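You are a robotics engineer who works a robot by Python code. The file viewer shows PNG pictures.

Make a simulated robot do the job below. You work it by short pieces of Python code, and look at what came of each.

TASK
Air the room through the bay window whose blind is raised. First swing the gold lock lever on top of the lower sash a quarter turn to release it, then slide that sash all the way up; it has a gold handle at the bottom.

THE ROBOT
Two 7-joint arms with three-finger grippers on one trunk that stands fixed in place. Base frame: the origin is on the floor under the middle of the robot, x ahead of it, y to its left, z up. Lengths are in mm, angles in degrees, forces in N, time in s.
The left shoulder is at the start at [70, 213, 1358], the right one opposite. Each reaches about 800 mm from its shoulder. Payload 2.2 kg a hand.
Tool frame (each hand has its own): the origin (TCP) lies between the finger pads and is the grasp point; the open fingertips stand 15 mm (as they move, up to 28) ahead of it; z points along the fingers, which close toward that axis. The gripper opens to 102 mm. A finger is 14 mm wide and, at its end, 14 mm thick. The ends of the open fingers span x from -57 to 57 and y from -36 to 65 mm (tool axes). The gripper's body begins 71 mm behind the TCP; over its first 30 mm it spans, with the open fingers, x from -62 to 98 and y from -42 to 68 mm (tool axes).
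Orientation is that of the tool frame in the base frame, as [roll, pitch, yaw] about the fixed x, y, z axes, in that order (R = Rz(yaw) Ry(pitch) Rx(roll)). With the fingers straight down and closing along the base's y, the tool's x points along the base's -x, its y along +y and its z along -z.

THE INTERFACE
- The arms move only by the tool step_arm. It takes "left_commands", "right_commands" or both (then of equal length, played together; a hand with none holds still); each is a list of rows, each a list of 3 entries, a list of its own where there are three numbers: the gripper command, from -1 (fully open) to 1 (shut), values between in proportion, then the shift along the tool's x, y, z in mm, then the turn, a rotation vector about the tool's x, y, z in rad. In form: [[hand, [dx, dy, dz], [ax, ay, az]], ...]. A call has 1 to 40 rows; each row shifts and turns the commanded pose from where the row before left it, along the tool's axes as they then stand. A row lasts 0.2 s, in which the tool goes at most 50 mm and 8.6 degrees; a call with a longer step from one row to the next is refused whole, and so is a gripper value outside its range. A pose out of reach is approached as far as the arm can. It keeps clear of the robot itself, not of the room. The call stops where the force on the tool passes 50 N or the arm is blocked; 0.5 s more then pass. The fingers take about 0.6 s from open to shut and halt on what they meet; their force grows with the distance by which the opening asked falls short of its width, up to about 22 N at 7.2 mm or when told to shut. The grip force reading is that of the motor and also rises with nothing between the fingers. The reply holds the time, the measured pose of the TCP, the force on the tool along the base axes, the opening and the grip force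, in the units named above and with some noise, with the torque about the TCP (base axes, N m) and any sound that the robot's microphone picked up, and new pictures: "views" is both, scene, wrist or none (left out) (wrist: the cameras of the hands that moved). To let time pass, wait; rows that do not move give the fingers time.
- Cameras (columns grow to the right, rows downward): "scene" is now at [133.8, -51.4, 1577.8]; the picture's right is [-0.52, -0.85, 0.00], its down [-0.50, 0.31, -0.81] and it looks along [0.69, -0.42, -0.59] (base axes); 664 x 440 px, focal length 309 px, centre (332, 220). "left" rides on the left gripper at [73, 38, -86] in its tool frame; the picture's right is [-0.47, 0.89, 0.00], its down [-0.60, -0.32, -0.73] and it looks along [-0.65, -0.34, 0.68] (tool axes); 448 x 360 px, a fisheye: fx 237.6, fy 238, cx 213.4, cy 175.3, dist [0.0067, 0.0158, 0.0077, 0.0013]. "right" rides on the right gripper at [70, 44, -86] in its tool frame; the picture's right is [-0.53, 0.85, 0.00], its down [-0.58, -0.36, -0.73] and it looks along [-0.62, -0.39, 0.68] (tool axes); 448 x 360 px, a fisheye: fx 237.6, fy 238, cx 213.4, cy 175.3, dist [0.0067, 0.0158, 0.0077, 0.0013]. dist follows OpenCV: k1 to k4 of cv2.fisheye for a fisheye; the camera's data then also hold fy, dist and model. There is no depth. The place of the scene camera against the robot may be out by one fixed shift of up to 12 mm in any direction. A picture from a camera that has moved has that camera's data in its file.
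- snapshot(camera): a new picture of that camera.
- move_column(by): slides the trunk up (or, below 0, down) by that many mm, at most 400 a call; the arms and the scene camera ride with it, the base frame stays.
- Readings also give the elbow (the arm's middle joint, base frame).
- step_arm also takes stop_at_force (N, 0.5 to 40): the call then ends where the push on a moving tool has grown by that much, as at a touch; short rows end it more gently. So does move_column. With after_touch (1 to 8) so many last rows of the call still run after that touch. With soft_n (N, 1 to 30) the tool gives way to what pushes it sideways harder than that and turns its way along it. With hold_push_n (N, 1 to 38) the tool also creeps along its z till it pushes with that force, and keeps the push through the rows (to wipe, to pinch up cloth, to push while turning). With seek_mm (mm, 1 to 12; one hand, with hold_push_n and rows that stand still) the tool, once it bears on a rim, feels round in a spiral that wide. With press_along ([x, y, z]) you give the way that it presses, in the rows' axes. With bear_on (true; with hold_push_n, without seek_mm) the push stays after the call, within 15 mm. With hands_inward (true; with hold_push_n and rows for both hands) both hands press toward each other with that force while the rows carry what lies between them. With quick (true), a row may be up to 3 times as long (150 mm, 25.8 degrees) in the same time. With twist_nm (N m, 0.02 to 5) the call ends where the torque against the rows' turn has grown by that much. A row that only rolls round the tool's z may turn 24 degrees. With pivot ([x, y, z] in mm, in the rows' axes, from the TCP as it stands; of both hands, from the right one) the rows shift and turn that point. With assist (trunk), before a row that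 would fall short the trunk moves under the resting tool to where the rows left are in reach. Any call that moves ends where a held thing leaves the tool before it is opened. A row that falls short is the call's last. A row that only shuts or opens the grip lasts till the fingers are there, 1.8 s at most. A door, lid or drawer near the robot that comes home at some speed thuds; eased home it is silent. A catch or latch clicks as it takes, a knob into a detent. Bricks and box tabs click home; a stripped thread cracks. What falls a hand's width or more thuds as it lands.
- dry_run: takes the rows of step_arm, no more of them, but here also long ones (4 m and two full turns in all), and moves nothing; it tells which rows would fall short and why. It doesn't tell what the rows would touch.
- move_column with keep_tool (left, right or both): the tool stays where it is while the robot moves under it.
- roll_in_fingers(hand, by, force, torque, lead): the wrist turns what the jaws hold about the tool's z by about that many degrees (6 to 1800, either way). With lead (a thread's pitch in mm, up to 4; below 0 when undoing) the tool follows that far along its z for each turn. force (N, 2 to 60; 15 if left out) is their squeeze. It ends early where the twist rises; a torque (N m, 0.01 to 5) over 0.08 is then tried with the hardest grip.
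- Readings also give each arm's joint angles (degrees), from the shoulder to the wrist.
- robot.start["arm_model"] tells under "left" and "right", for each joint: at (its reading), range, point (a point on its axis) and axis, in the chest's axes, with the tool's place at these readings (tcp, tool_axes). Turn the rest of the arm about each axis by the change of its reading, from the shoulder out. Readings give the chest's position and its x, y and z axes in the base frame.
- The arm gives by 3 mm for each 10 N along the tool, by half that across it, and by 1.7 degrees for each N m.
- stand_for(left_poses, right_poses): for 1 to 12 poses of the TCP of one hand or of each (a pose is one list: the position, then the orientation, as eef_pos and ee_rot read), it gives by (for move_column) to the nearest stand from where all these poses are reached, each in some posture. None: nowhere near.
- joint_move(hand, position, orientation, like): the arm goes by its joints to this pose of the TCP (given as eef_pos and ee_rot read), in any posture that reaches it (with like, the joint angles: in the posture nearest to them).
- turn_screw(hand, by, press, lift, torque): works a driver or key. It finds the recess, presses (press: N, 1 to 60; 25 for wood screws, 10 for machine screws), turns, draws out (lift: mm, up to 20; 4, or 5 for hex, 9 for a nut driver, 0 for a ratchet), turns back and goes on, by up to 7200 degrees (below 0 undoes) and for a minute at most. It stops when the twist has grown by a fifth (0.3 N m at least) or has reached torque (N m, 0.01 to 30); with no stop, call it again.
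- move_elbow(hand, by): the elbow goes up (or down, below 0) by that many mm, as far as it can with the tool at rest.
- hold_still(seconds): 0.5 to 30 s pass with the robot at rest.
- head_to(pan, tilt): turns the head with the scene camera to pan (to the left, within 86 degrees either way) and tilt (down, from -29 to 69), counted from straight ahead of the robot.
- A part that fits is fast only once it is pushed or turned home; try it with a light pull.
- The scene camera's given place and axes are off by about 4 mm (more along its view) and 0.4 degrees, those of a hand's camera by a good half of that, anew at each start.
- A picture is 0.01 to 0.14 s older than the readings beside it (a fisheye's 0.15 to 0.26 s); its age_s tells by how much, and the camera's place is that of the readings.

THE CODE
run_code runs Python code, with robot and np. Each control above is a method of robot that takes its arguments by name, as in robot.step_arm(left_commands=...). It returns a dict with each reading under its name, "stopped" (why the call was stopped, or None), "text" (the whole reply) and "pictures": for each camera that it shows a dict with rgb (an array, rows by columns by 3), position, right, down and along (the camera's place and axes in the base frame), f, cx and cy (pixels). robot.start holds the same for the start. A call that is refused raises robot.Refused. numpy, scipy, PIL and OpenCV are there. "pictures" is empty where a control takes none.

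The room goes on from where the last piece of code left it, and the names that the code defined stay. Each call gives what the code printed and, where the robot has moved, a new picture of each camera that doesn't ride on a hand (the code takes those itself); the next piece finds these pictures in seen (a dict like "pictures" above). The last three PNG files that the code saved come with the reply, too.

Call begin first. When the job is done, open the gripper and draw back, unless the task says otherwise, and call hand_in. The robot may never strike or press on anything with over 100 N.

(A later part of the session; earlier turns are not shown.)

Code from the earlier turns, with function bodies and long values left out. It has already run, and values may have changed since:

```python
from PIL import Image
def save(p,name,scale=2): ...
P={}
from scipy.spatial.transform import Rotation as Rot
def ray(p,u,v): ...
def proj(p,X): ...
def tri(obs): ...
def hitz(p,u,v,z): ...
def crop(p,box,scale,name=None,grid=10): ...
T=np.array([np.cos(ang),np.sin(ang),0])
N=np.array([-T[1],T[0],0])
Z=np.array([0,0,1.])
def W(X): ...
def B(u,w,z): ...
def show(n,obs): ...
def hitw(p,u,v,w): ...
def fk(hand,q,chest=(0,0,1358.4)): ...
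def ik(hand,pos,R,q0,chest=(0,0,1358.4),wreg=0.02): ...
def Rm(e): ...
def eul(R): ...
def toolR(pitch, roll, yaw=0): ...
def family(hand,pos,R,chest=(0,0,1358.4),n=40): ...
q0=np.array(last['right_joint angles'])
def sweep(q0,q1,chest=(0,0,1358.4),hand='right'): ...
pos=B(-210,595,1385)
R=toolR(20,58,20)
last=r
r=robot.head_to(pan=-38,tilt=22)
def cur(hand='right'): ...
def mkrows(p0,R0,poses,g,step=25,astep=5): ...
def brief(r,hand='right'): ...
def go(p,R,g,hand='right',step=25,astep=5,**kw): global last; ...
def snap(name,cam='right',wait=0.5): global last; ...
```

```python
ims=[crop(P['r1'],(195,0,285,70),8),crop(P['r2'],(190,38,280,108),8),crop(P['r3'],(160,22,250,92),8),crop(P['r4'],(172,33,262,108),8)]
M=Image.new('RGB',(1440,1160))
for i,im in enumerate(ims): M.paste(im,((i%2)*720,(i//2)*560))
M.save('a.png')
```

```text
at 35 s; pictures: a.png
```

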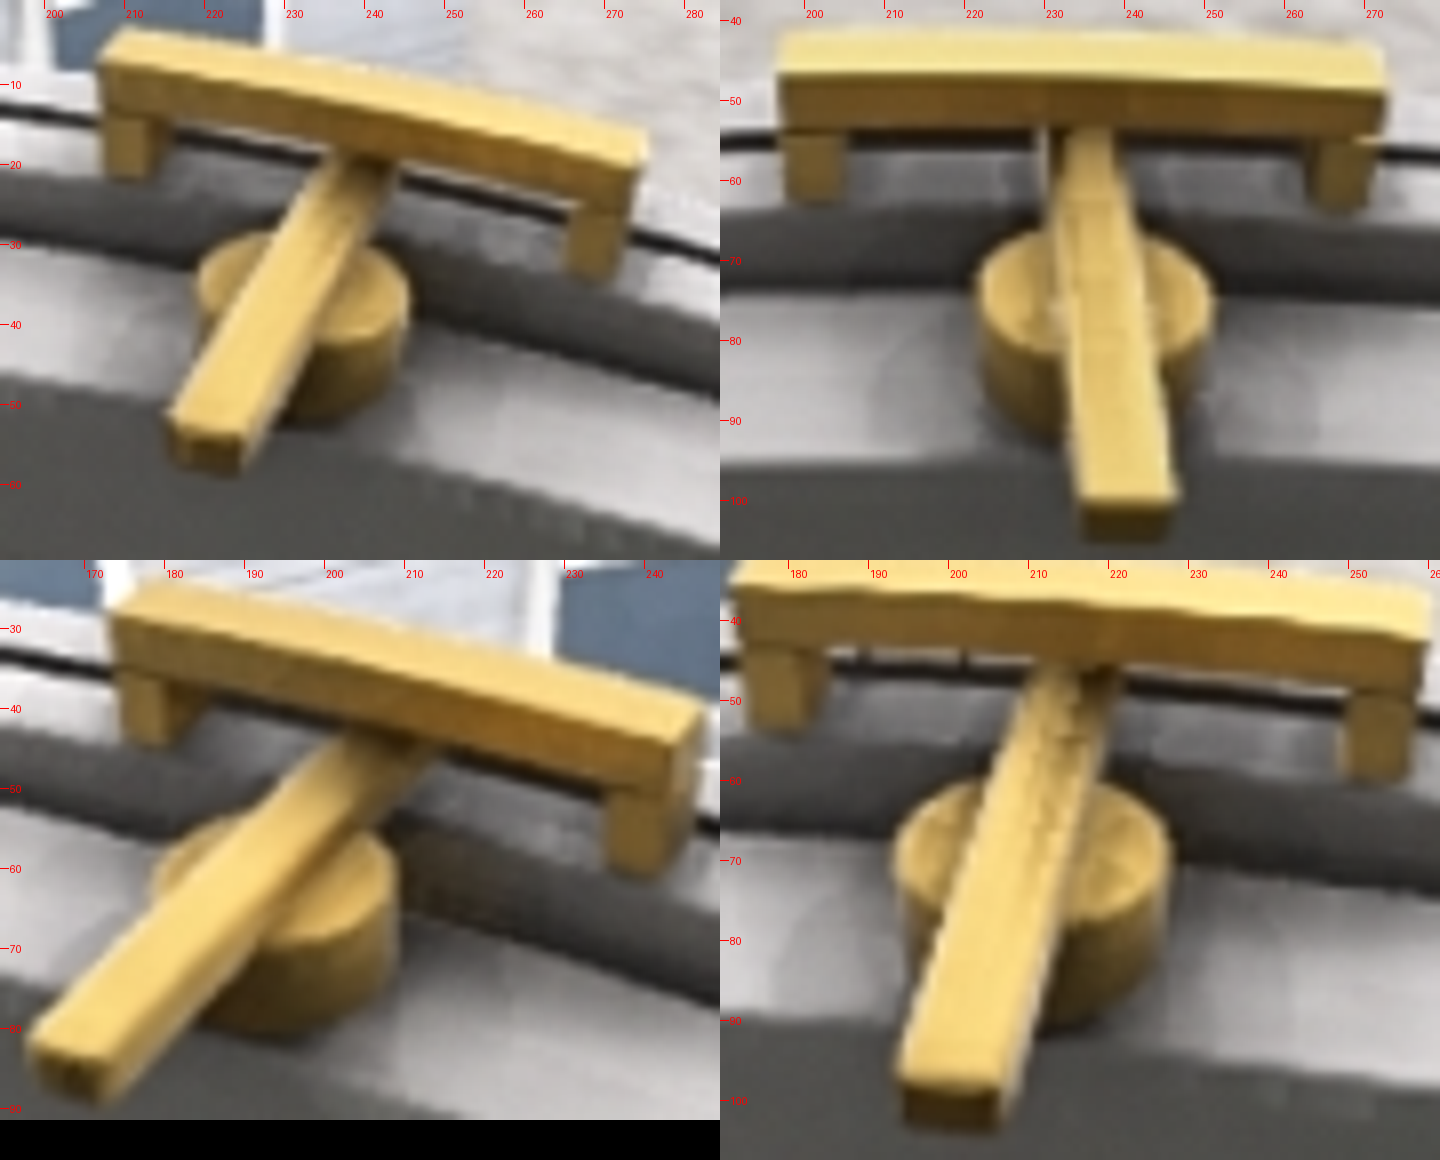

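```python
org={'r1':(195,0,0,0),'r2':(190,38,720,0),'r3':(160,22,0,560),'r4':(172,33,720,560)}
def o(k,x,y):
    a=org[k]; return (P[k],a[0]+(x-a[2])/8-.5,a[1]+(y-a[3])/8-.5)
show('lever end top mid',[o('r1',205,433),o('r2',1130,498),o('r3',68,1052),o('r4',950,1085)])
show('lever end bot mid',[o('r1',207,472),o('r2',1128,542),o('r3',72,1099),o('r4',950,1130)])
show('lever end top L',[o('r1',168,428),o('r2',1081,498),o('r3',28,1044),o('r4',898,1083)])
show('lever end top R',[o('r1',243,438),o('r2',1177,498),o('r3',108,1062),o('r4',1002,1088)])
show('disc top centre',[o('r1',304,288),o('r2',1095,290),o('r3',274,876),o('r4',1032,848)])
show('keeper top front L',[o('r1',100,66),o('r2',778,72),o('r3',108,614),o('r4',732,586)])
show('keeper top front R',[o('r1',638,168),o('r2',1388,92),o('r3',677,744),o('r4',1428,640)])
show('keeper foot L',[o('r1',104,180),o('r2',786,205),o('r3',123,742),o('r4',750,728)])
show('keeper foot R',[o('r1',615,284),o('r2',1365,212),o('r3',658,880),o('r4',1408,782)])
for z in (1320,1325,1330):
    print(z,[W(hitz(*o('r2',900,460),z)),W(hitz(*o('r1',600,512),z)),W(hitz(*o('r3',350,1085),z)),W(hitz(*o('r4',1250,1063),z))], W(hitz(*o('r2',900,291),z)))
# fingertip in the tool frame
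p,R=cur()
for (x,y) in [(605/3,355/3),(682/3,353/3)]:
    oo,d=ray(P['r4'],x,y); oo=R.T@(oo-p); d=R.T@d
    print([ (oo+d*(z-oo[2])/d[2]).round(1) for z in (15,20,25,28)])
```

```text
lever end top mid [ 632.5 -430.  1347.2] uwz [-248.9  723.2 1347.2] [array([-0.4,  0.3]), array([0.4, 0.6]), array([ 0.3, -0.3]), array([-0.2, -0.8])]
lever end bot mid [ 631.9 -429.4 1341.7] uwz [-248.7  722.4 1341.7] [array([-0.8,  0.4]), array([0.4, 0.3]), array([ 0.4, -0.6]), array([ 0.3, -0.2])]
lever end top L [ 636.5 -427.  1346.8] uwz [-253.8  723.2 1346.8] [array([-0.7,  0.2]), array([0.7, 0.8]), array([ 0.6, -0.4]), array([-0.4, -0.8])]
lever end top R [ 628.7 -432.9 1347.4] uwz [-244.1  723.3 1347.4] [array([-0.2,  0.5]), array([0.2, 0.4]), array([ 0.1, -0.3]), array([-0. , -0.8])]
disc top centre [ 658.2 -463.3 1342.5] uwz [-249.5  765.2 1342.5] [array([-0.7,  0.1]), array([0.4, 0.4]), array([ 0.5, -0.3]), array([-0.1, -0.3])]
keeper top front L [ 703.8 -460.2 1358.7] uwz [-288.   790.1 1358.7] [array([-0.9, -0.2]), array([0.6, 0.4]), array([ 0.7, -0.4]), array([-0. ,  0.2])]
keeper top front R [ 643.2 -507.4 1357.9] uwz [-211.1  791.6 1357.9] [array([-0.6,  0.1]), array([ 0.5, -0. ]), array([ 0.6, -0.2]), array([-0.4,  0.1])]
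keeper foot L [ 703.4 -459.7 1339. ] uwz [-287.8  789.5 1339. ] [array([-1.1,  0. ]), array([ 0.6, -0.3]), array([ 0.6, -0.2]), array([0.2, 0.4])]
keeper foot R [ 642.5 -506.4 1339.1] uwz [-211.2  790.3 1339.1] [array([-0.7, -0.1]), array([0.6, 0.1]), array([ 0.7, -0.3]), array([-0.4,  0.3])]
1320 [array([-273.6,  758.9, 1320. ]), array([-203.8,  761.6, 1320. ]), array([-236.4,  757.5, 1320. ]), array([-224.4,  759.6, 1320. ])] [-273.7  794.5 1320. ]
1325 [array([-273.5,  753.5, 1325. ]), array([-203.4,  755.3, 1325. ]), array([-233.4,  752.5, 1325. ]), array([-224.1,  754.1, 1325. ])] [-273.6  788.  1325. ]
1330 [array([-273.5,  748.1, 1330. ]), array([-203.,  749., 1330.]), array([-230.4,  747.5, 1330. ]), array([-223.8,  748.6, 1330. ])] [-273.6  781.5 1330. ]
[array([17. ,  4.5, 15. ]), array([14.4,  2.5, 20. ]), array([11.8,  0.5, 25. ]), array([10.2, -0.7, 28. ])]
[array([10.5, 15.6, 15. ]), array([ 7.6, 14.1, 20. ]), array([ 4.7, 12.7, 25. ]), array([ 2.9, 11.8, 28. ])]
at 35 s; pictures: none, as the robot has not moved
```

```python
PIV=np.array([-249.3,765.2]); TIP=np.array([-6.9,-4,21.])
RL=toolR(13,58,12)
def pushpose(th,side=1,rho=33,z=1346,R=RL):
    t=np.radians(th); d=np.array([-side*np.sin(t),-np.cos(t)]); m=np.array([-side*np.cos(t),np.sin(t)])
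    c=PIV+rho*d-12*m
    return B(c[0],c[1],z)-R@TIP,R
p,R=pushpose(0); print(W(p))
go(p+T*10-N*30,R,1)
go(p+T*10,R,1,step=5,stop_at_force=5)
snap('r5'); brief(last); save(P['r5'],'a.png',3)
p,R=cur(); print('tip',W(p+R@TIP))
```

```text
[-233.7  713.9 1358.5]
t 35.6 stop None uwz [-222.4  684.9 1357.1] rot [113.8, -55.5, 28.9] F(uwz) [-0.2  0.6 -0.4] tq [-0.02, -0.04, -0.03] w 0.1 gf 21.5 q [-42.7, 127.7, 38.2, 112.1, -147.4, 80.6, 75.6] elb [218.0, -442.2, 1489.2]
   >> right joints allow a turn about the tool's z of: [110.0, -260.0]
t 37.2 stop None uwz [-226.1  713.5 1357.6] rot [113.8, -55.5, 28.8] F(uwz) [-0.5 -0.3  0.2] tq [0.02, 0.01, 0.02] w 0.1 gf 21.6 q [-44.0, 127.7, 37.6, 106.4, -148.0, 75.7, 74.0] elb [224.6, -438.9, 1487.2]
   >> right joints allow a turn about the tool's z of: [110.0, -260.0]
t 37.7 stop None uwz [-225.9  713.1 1357.6] rot [113.8, -55.5, 28.8] F(uwz) [-0.4 -0.6  0.4] tq [0.02, 0.05, -0.02] w 0.1 gf 21.8 q [-44.0, 127.7, 37.6, 106.5, -148.0, 75.7, 74.0] elb [224.6, -438.9, 1487.2]
tip [-229.5  731.4 1345. ]
at 38 s; pictures: scene, a.png
```

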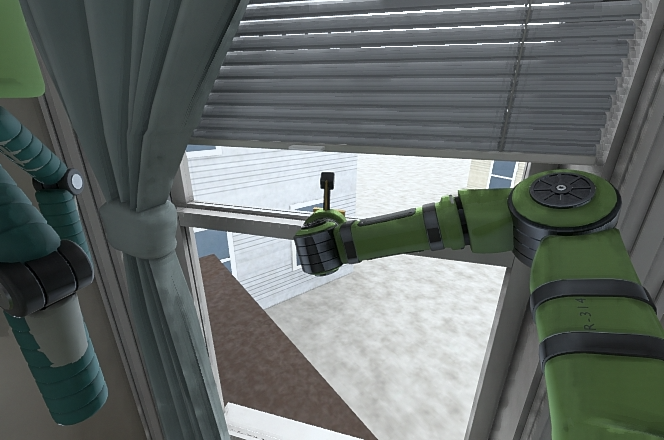

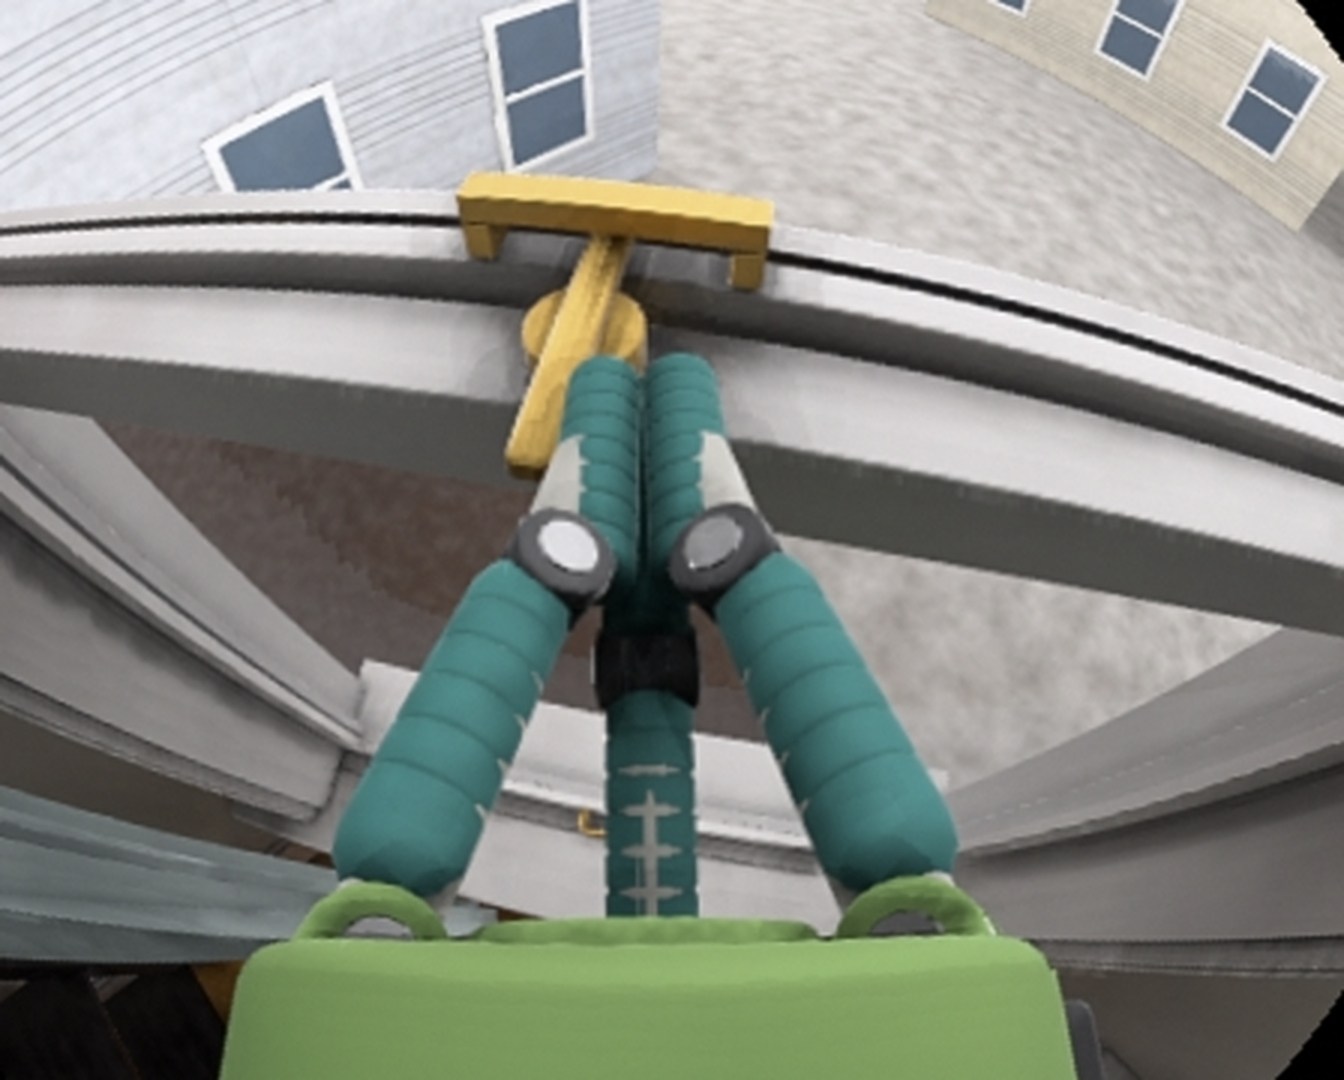

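```python
def path(poses,g,hand='right',step=25,astep=5,**kw):
    global last
    p0,R0=cur(hand)
    rows=mkrows(p0,R0,poses,g,step,astep)
    last=robot.step_arm(**{hand+'_commands':rows},**kw); brief(last,hand); return last
path([pushpose(t) for t in (0,10,20)],1,step=2,stop_at_force=7)
snap('r6'); brief(last); save(P['r6'],'a.png',3)
p,R=cur(); print('tip',W(p+R@TIP))
```

```text
t 39.9 stop stopped in row 9 (right hand): the force on the tool changed by as much as was asked; the commanded pose now lies on the row's line, as far along as the tool got uwz [-233.1  713.9 1358.7] rot [112.9, -55.5, 29.0] F(uwz) [ 2.2 -0.5  0.1] tq [-0.02, 0.01, -0.04] w 0.1 gf 21.7 q [-45.2, 129.7, 38.0, 104.6, -147.6, 75.8, 74.7] elb [231.2, -434.0, 1484.8]
   >> right joints allow a turn about the tool's z of: [110.0, -260.0]
   >> stopped in row 9 (right hand): the force on the tool changed by as much as was asked; the commanded pose now lies on the row's line, as far along as the tool got
t 40.4 stop None uwz [-233.1  713.9 1358.7] rot [112.9, -55.5, 28.9] F(uwz) [ 3.1 -1.1 -0.5] tq [-0.02, 0.08, -0.12] w 0.1 gf 22.0 q [-45.4, 129.8, 38.1, 104.5, -147.5, 75.9, 74.8] elb [231.4, -435.5, 1485.8]
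tip [-236.5  732.3 1346.3]
at 40 s; pictures: scene, a.png
```

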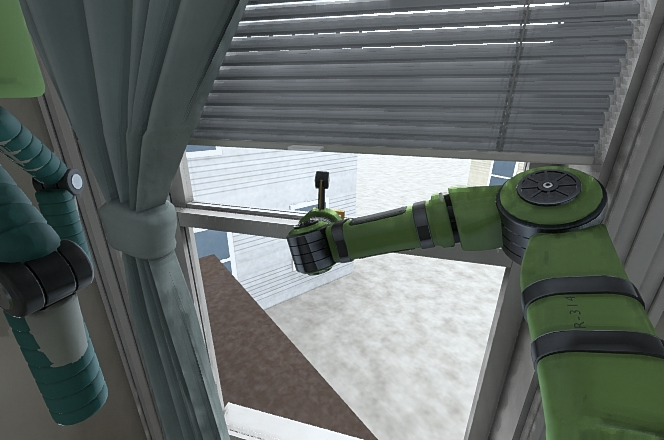

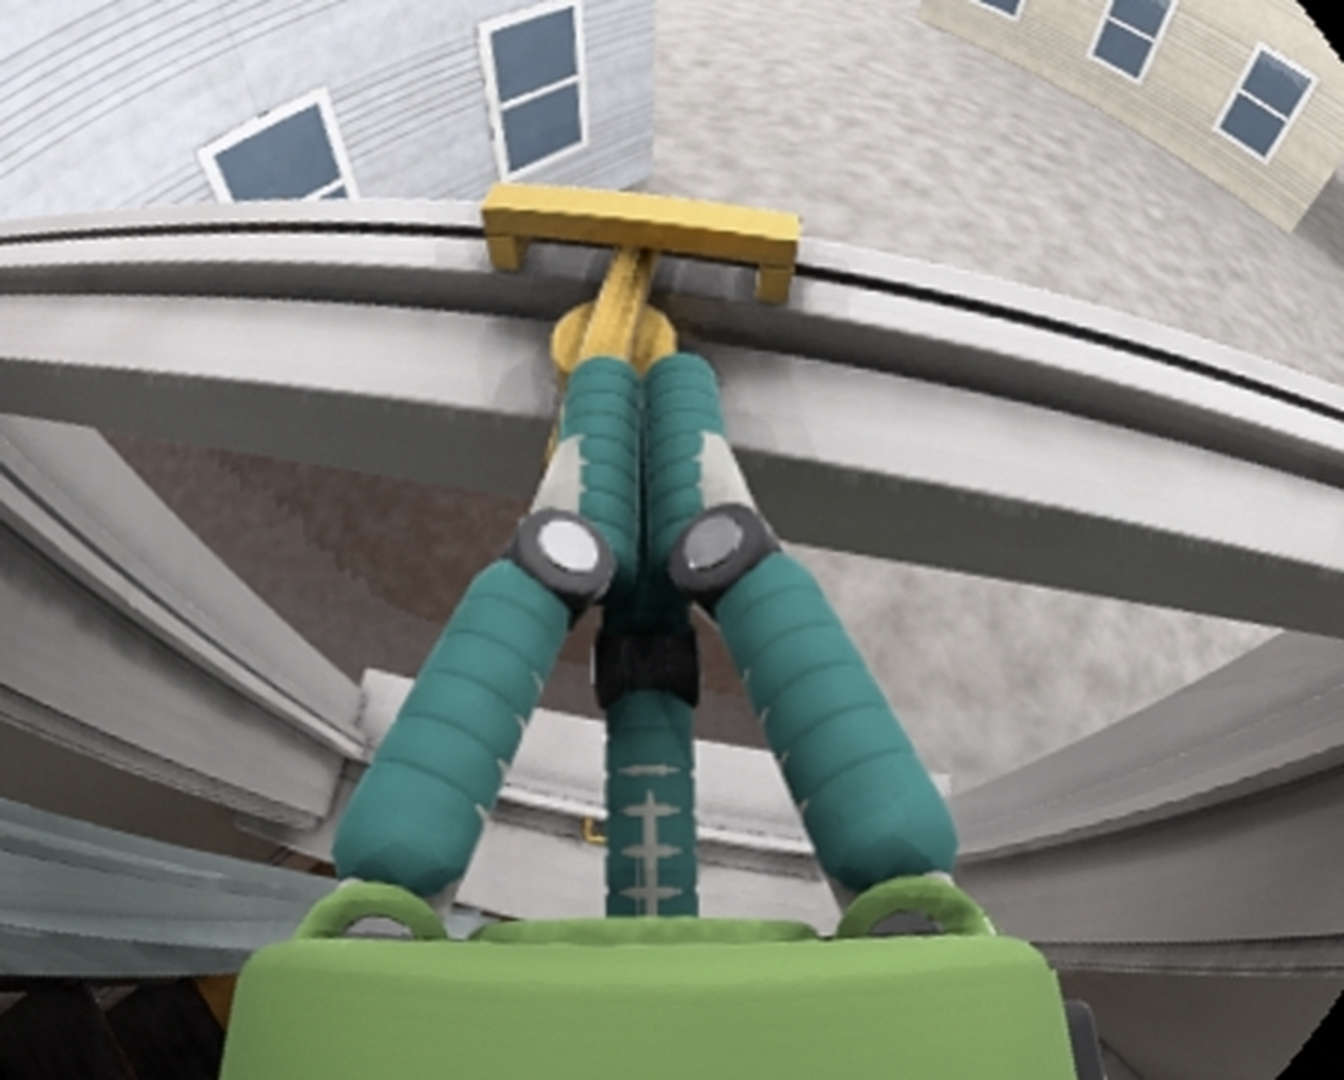

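```python
p,R=pushpose(0)
path([(p+T*8,R),(p+T*8-N*32,R)],1,step=10)
RR=toolR(13,58,4)
p2,R2=pushpose(0,-1,R=RR)
go(p2-T*8-N*32,R2,1,step=15)
go(p2-T*8,R2,1,step=5,stop_at_force=5)
snap('r7'); save(P['r7'],'a.png',3)
path([pushpose(t,-1,R=RR) for t in (0,10,20)],1,step=2,stop_at_force=7)
snap('r8'); brief(last); save(P['r8'],'b.png',3)
p,R=cur(); print('tip',W(p+R@TIP))
```

```text
t 42.0 stop None uwz [-227.3  679.6 1358.9] rot [113.9, -55.9, 29.4] F(uwz) [1.2 0.8 0.2] tq [-0.01, 0.01, 0.02] w 0.1 gf 22.0 q [-42.2, 128.2, 38.0, 112.8, -147.1, 80.6, 76.3] elb [221.5, -438.2, 1486.7]
   >> right joints allow a turn about the tool's z of: [110.0, -260.0]
t 43.1 stop None uwz [-269.3  681.8 1359.8] rot [113.9, -56.1, 20.4] F(uwz) [-0.1  1.2 -0.7] tq [0.03, 0.0, -0.03] w 0.1 gf 21.9 q [-50.6, 141.7, 42.5, 98.6, -138.5, 86.1, 80.0] elb [277.5, -382.8, 1501.6]
   >> right joints allow a turn about the tool's z of: [100.0, -250.0]
t 45.0 stop None uwz [-267.6  715.9 1356.8] rot [113.6, -55.4, 21.1] F(uwz) [-0.5 -0.1  0.4] tq [0.04, 0.0, -0.03] w 0.1 gf 22.0 q [-51.9, 141.0, 41.1, 92.8, -139.9, 80.6, 77.5] elb [275.5, -389.8, 1494.9]
   >> right joints allow a turn about the tool's z of: [100.0, -250.0]
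t 48.3 stop None uwz [-248.2  708.7 1359.5] rot [112.8, -55.8, 21.7] F(uwz) [-0.   0.5  0.4] tq [0.04, 0.0, -0.04] w 0.1 gf 21.8 q [-49.1, 137.8, 39.6, 98.6, -141.5, 82.5, 78.7] elb [263.4, -403.1, 1496.6]
   >> right joints allow a turn about the tool's z of: [100.0, -260.0]
t 48.8 stop None uwz [-248.3  708.6 1359.8] rot [112.8, -55.8, 21.6] F(uwz) [ 0.1 -1.2 -0.4] tq [0.02, 0.0, 0.0] w 0.1 gf 21.7 q [-49.1, 137.9, 39.6, 98.5, -141.4, 82.5, 78.6] elb [263.4, -403.1, 1496.6]
tip [-249.3  727.4 1347.4]
at 49 s; pictures: scene, a.png, b.png
```

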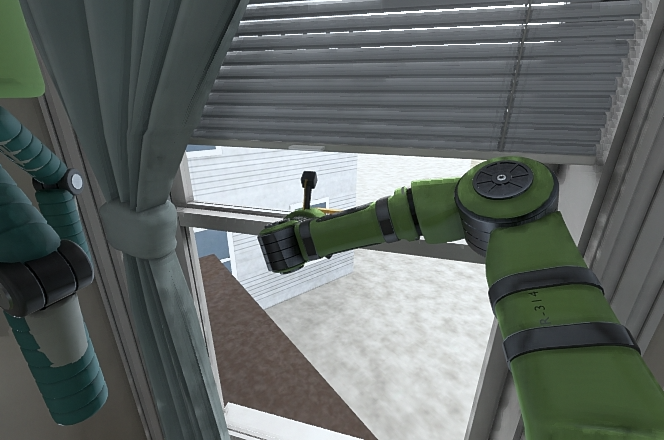

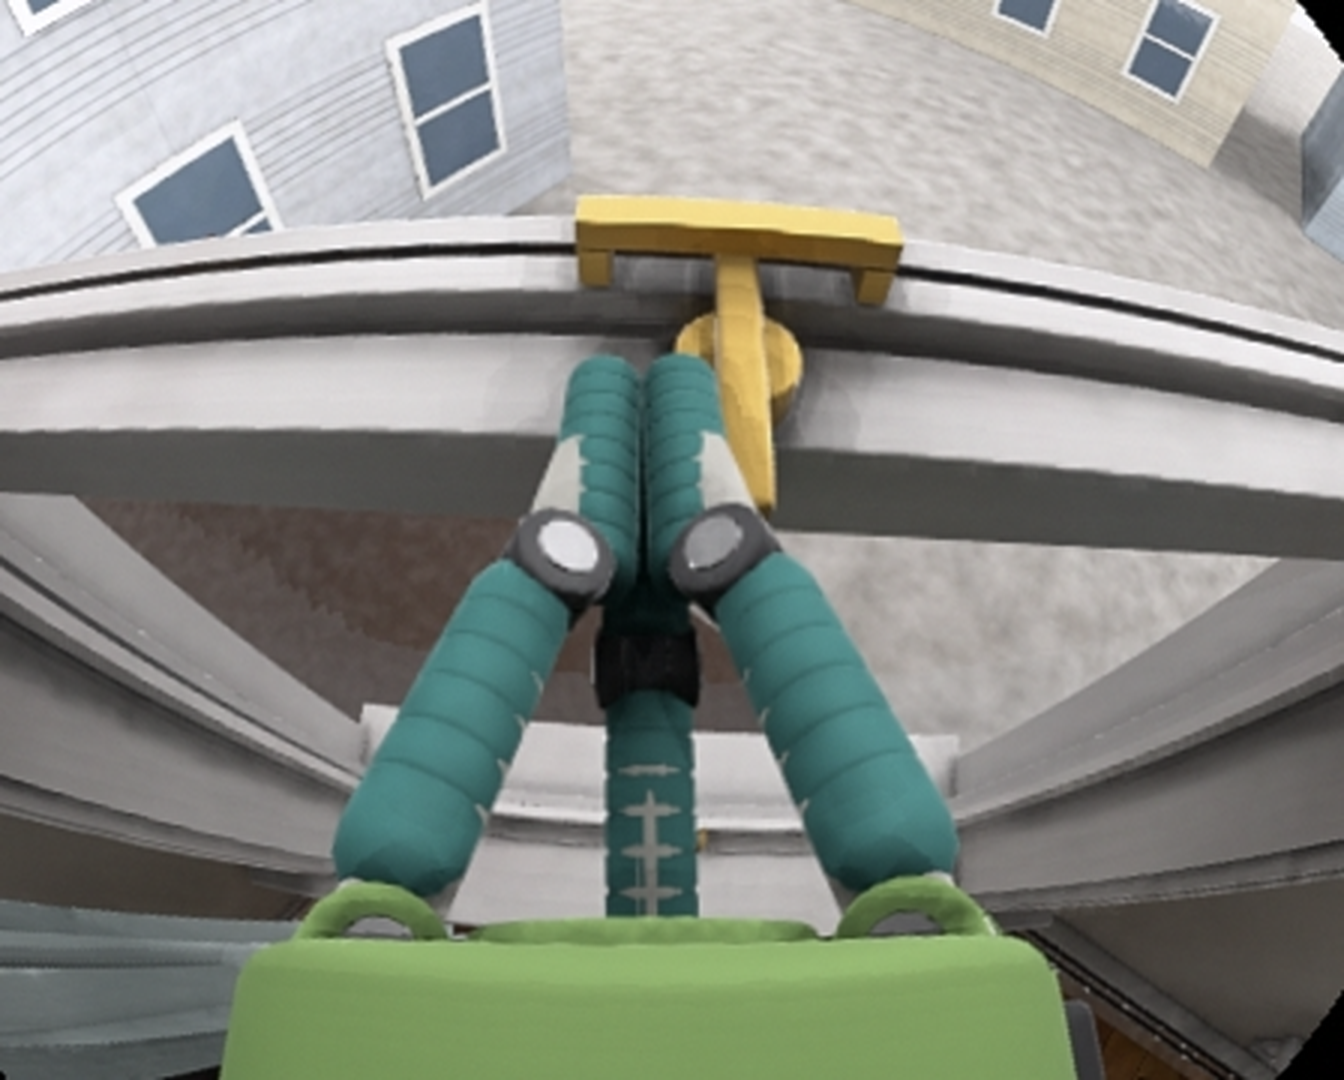

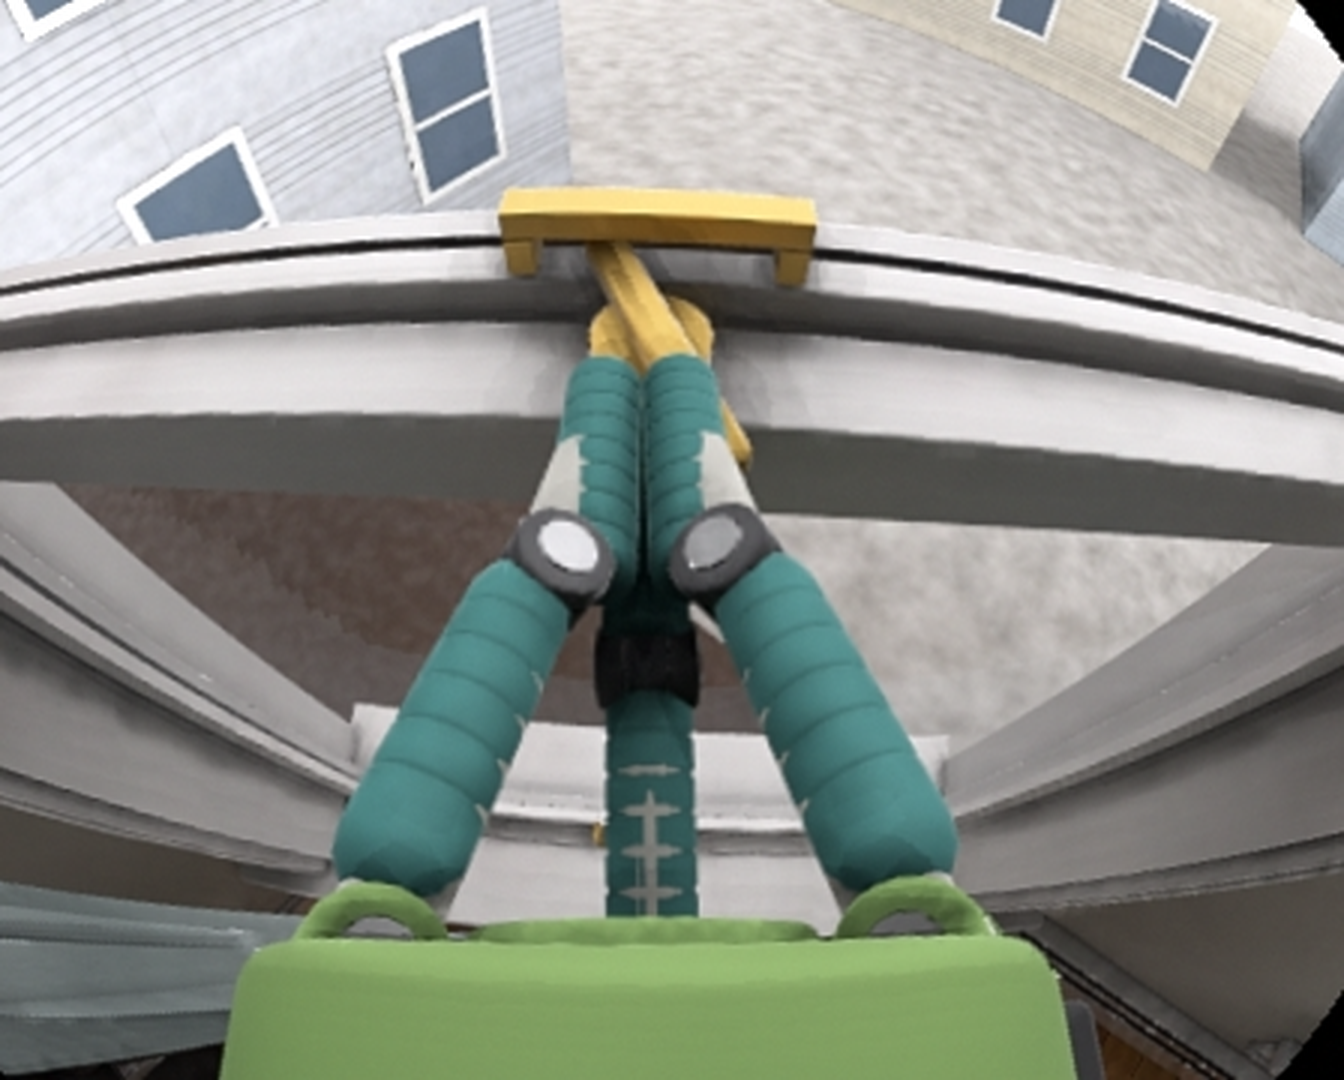

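```python
path([pushpose(t,-1,rho=32,z=1345,R=RR) for t in (30,40,50,60,70,80)],1,step=3,stop_at_force=7)
snap('r9'); brief(last); save(P['r9'],'a.png',3)
p,R=cur(); print('tip',W(p+R@TIP))
```

```text
t 52.0 stop None uwz [-219.6  730.3 1358.2] rot [113.0, -55.7, 21.7] F(uwz) [-1.4 -0.9  4.5] tq [-0.05, -0.02, 0.06] w 0.1 gf 19.1 q [-47.2, 131.9, 38.2, 99.8, -144.7, 79.8, 76.0] elb [240.1, -429.4, 1485.2]
   >> right joints allow a turn about the tool's z of: [110.0, -260.0]
t 52.5 stop None uwz [-219.4  730.2 1358.2] rot [113.0, -55.7, 21.6] F(uwz) [-2.8  0.3  3.9] tq [-0.05, -0.05, 0.06] w 0.1 gf 19.8 q [-47.2, 131.9, 38.2, 99.8, -144.7, 79.9, 76.0] elb [240.1, -429.4, 1485.2]
tip [-220.5  748.9 1345.8]
at 52 s; pictures: scene, a.png
```

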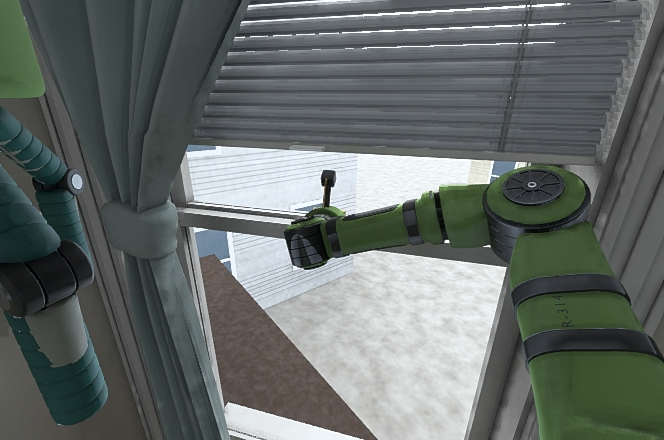

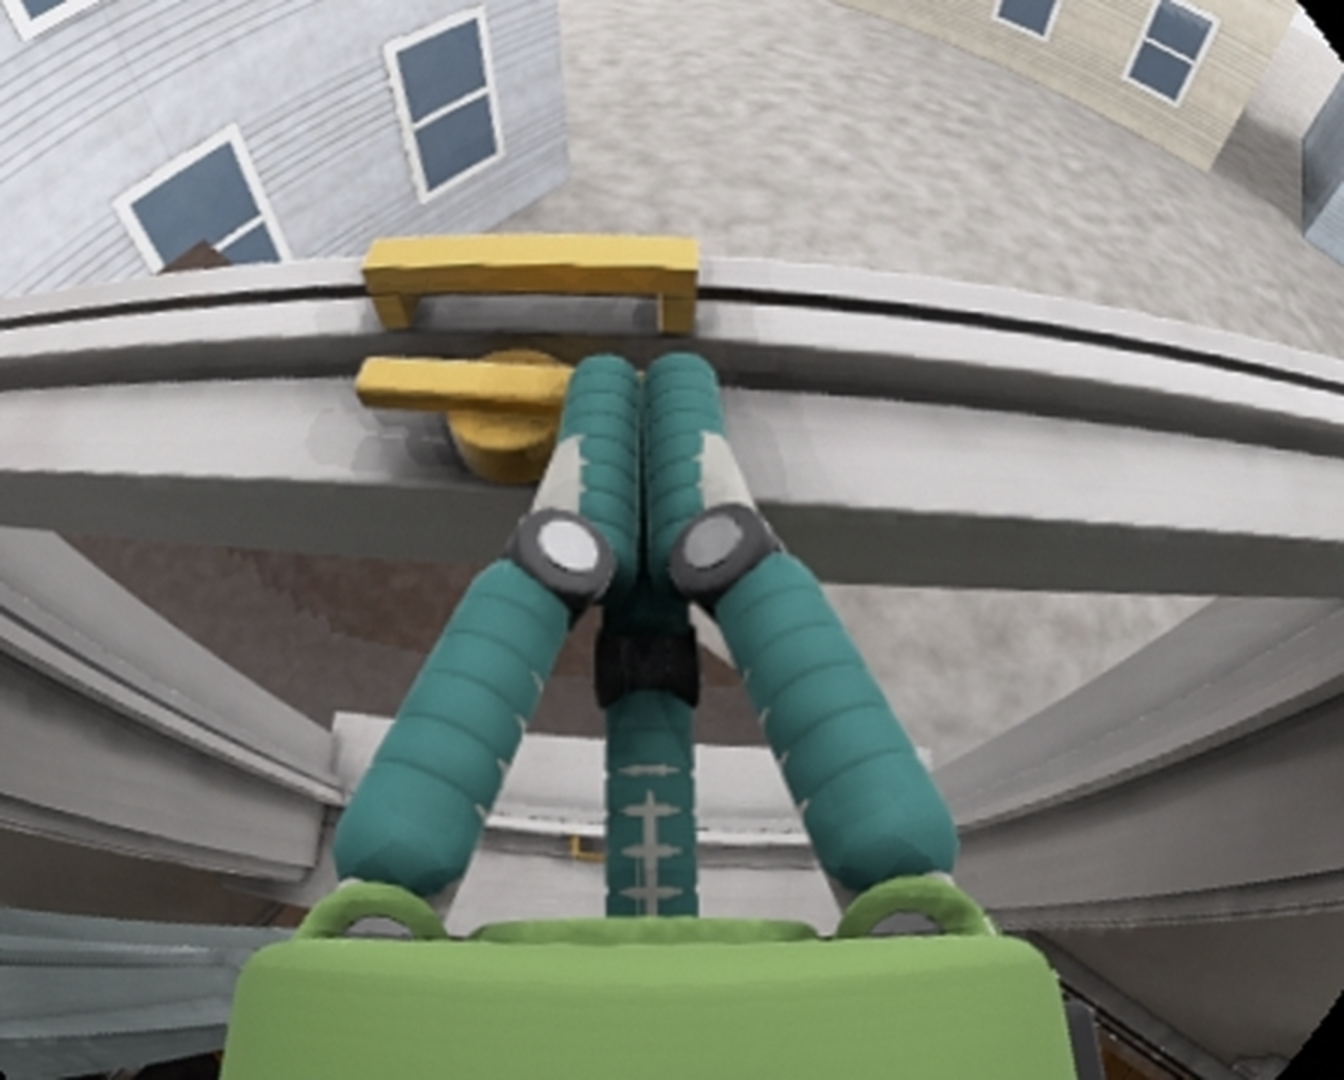

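```python
p,R=cur()
go(p-N*30+Z*2,R,1,step=6)
snap('r10'); brief(last); save(P['r10'],'a.png',3)
crop(P['r10'],(110,60,260,160),8,'b.png')
```

```text
t 54.1 stop None uwz [-217.8  699.5 1358.8] rot [113.6, -55.6, 21.1] F(uwz) [-0.3 -0.2  0.1] tq [-0.02, 0.03, 0.0] w 0.1 gf 21.7 q [-45.4, 132.4, 38.6, 105.9, -143.2, 85.2, 78.0] elb [241.6, -426.5, 1492.6]
   >> right joints allow a turn about the tool's z of: [100.0, -260.0]
t 54.6 stop None uwz [-217.8  700.1 1358.6] rot [113.6, -55.6, 21.1] F(uwz) [-0.7  0.5  0.3] tq [0.0, 0.0, 0.01] w 0.1 gf 21.9 q [-45.4, 132.4, 38.6, 105.8, -143.2, 85.1, 78.0] elb [241.6, -426.5, 1492.6]
at 55 s; pictures: scene, a.png, b.png
```

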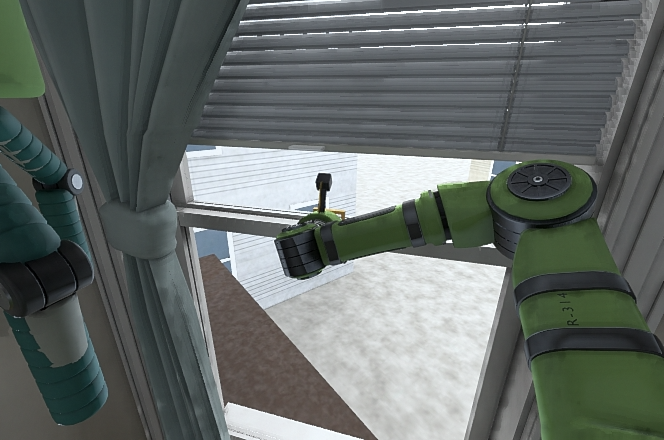

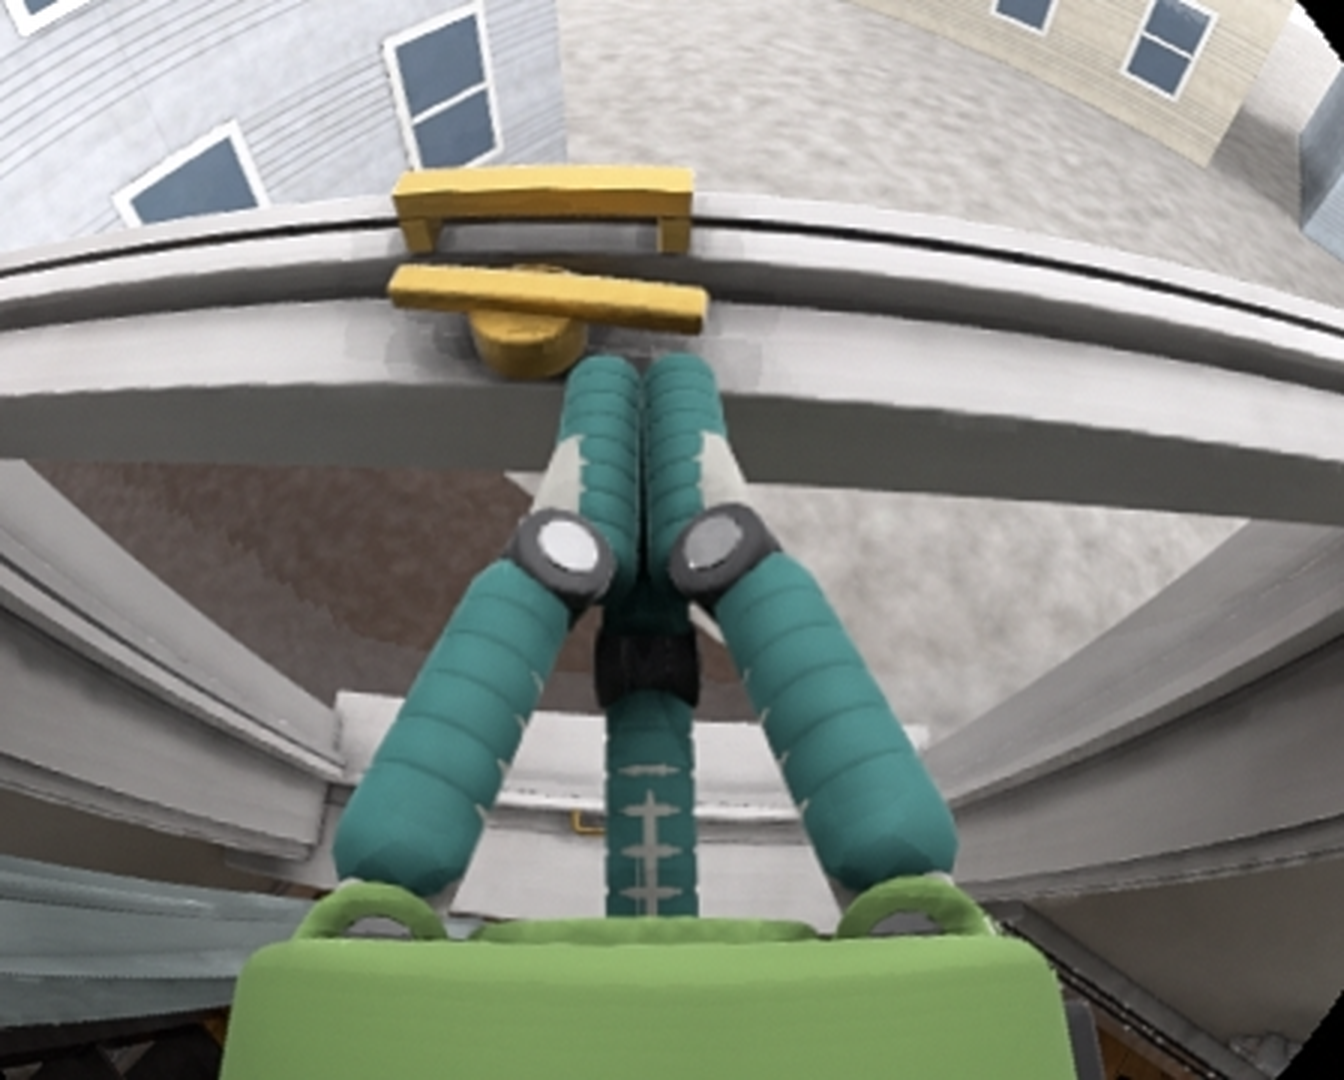

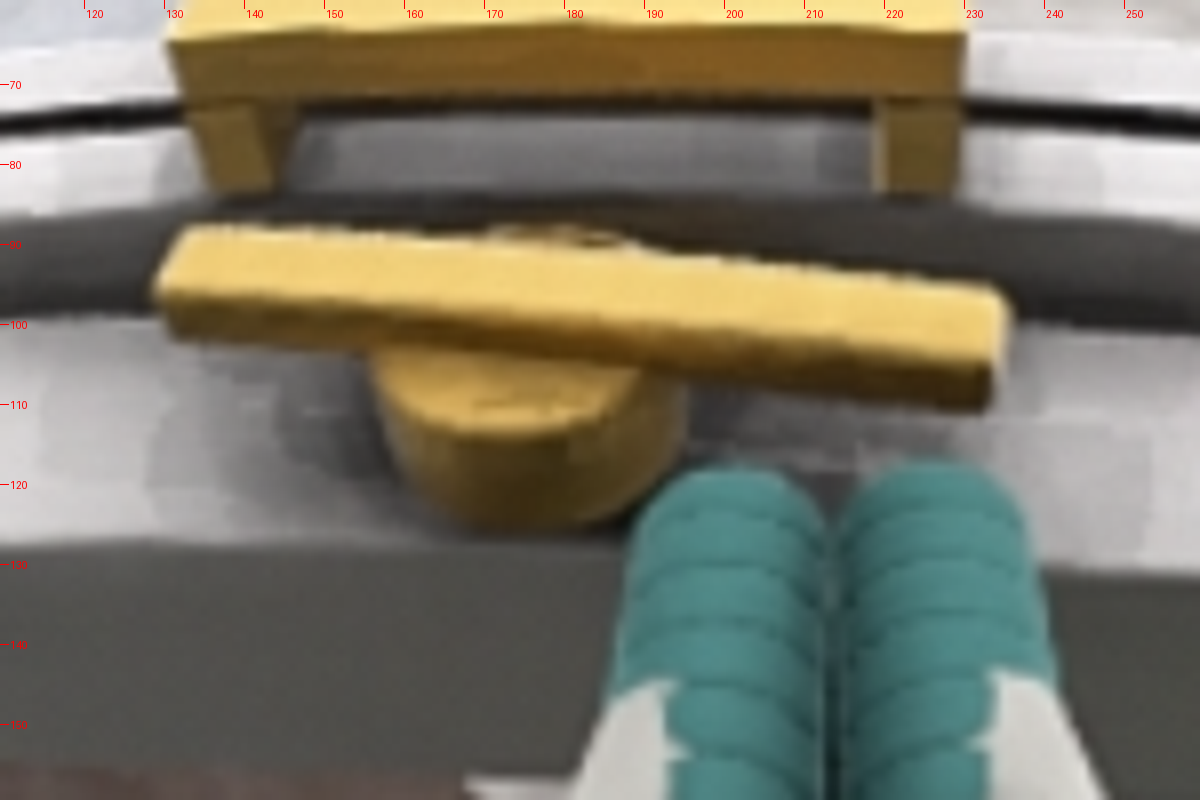

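```python
def leverang(p,a,b):
    A=W(hitz(p,*a,1347.3));Bb=W(hitz(p,*b,1347.3)); print(A,Bb,'angle',np.degrees(np.arctan2(Bb[0]-A[0],-(Bb[1]-A[1]))))
leverang(P['r10'],(110+158/8-.5,60+293/8-.5),(110+1002/8-.5,60+361/8-.5))
RR2=toolR(15,58,4)
p,R=pushpose(80,-1,rho=32,z=1347,R=RR2)
go(p-N*10,R,1,step=5)
path([pushpose(t,-1,rho=32,z=1347,R=RR2) for t in (80,88,96)],1,step=1.5,stop_at_force=5)
p,R=cur(); print('tip',W(p+R@TIP))
go(p-N*32+Z*2,R,1,step=6)
snap('r11'); brief(last); save(P['r11'],'a.png',3)
crop(P['r11'],(110,60,260,160),8,'b.png')
```

```text
[-283.7  763.  1347.3] [-206.5  755.8 1347.3] angle 84.67176521802013
t 55.9 stop None uwz [-219.9  719.1 1358.5] rot [116.9, -55.1, 18.2] F(uwz) [ 0.1 -0.6  0.8] tq [-0.03, -0.02, -0.02] w 0.1 gf 21.6 q [-45.7, 132.2, 38.9, 101.4, -141.3, 81.1, 75.2] elb [236.9, -425.4, 1492.8]
   >> right joints allow a turn about the tool's z of: [110.0, -260.0]
t 59.4 stop stopped in row 15 (right hand): the force on the tool changed by as much as was asked; the commanded pose now lies on the row's line, as far along as the tool got uwz [-215.5  731.8 1361.7] rot [116.6, -55.2, 18.4] F(uwz) [ 0.  -0.8  1.3] tq [-0.02, 0.01, -0.02] w 0.1 gf 22.1 q [-45.7, 131.5, 38.2, 99.0, -141.8, 78.5, 73.9] elb [238.0, -429.0, 1488.1]
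   >> right joints allow a turn about the tool's z of: [110.0, -260.0]
   >> stopped in row 15 (right hand): the force on the tool changed by as much as was asked; the commanded pose now lies on the row's line, as far along as the tool got
tip [-216.5  750.  1348.6]
t 60.9 stop None uwz [-217.3  700.5 1365.5] rot [116.7, -55.3, 18.2] F(uwz) [-0.7  0.   0.5] tq [0.0, 0.04, 0.01] w 0.1 gf 21.5 q [-43.9, 132.3, 38.7, 104.8, -140.3, 83.7, 76.2] elb [236.0, -422.2, 1498.6]
   >> right joints allow a turn about the tool's z of: [110.0, -260.0]
t 61.4 stop None uwz [-217.3  701.1 1365.3] rot [116.7, -55.3, 18.2] F(uwz) [0.6 0.1 1.2] tq [0.02, 0.01, -0.01] w 0.1 gf 22.0 q [-44.0, 132.3, 38.7, 104.8, -140.3, 83.7, 76.2] elb [236.0, -422.2, 1498.6]
at 61 s; pictures: scene, a.png, b.png
```

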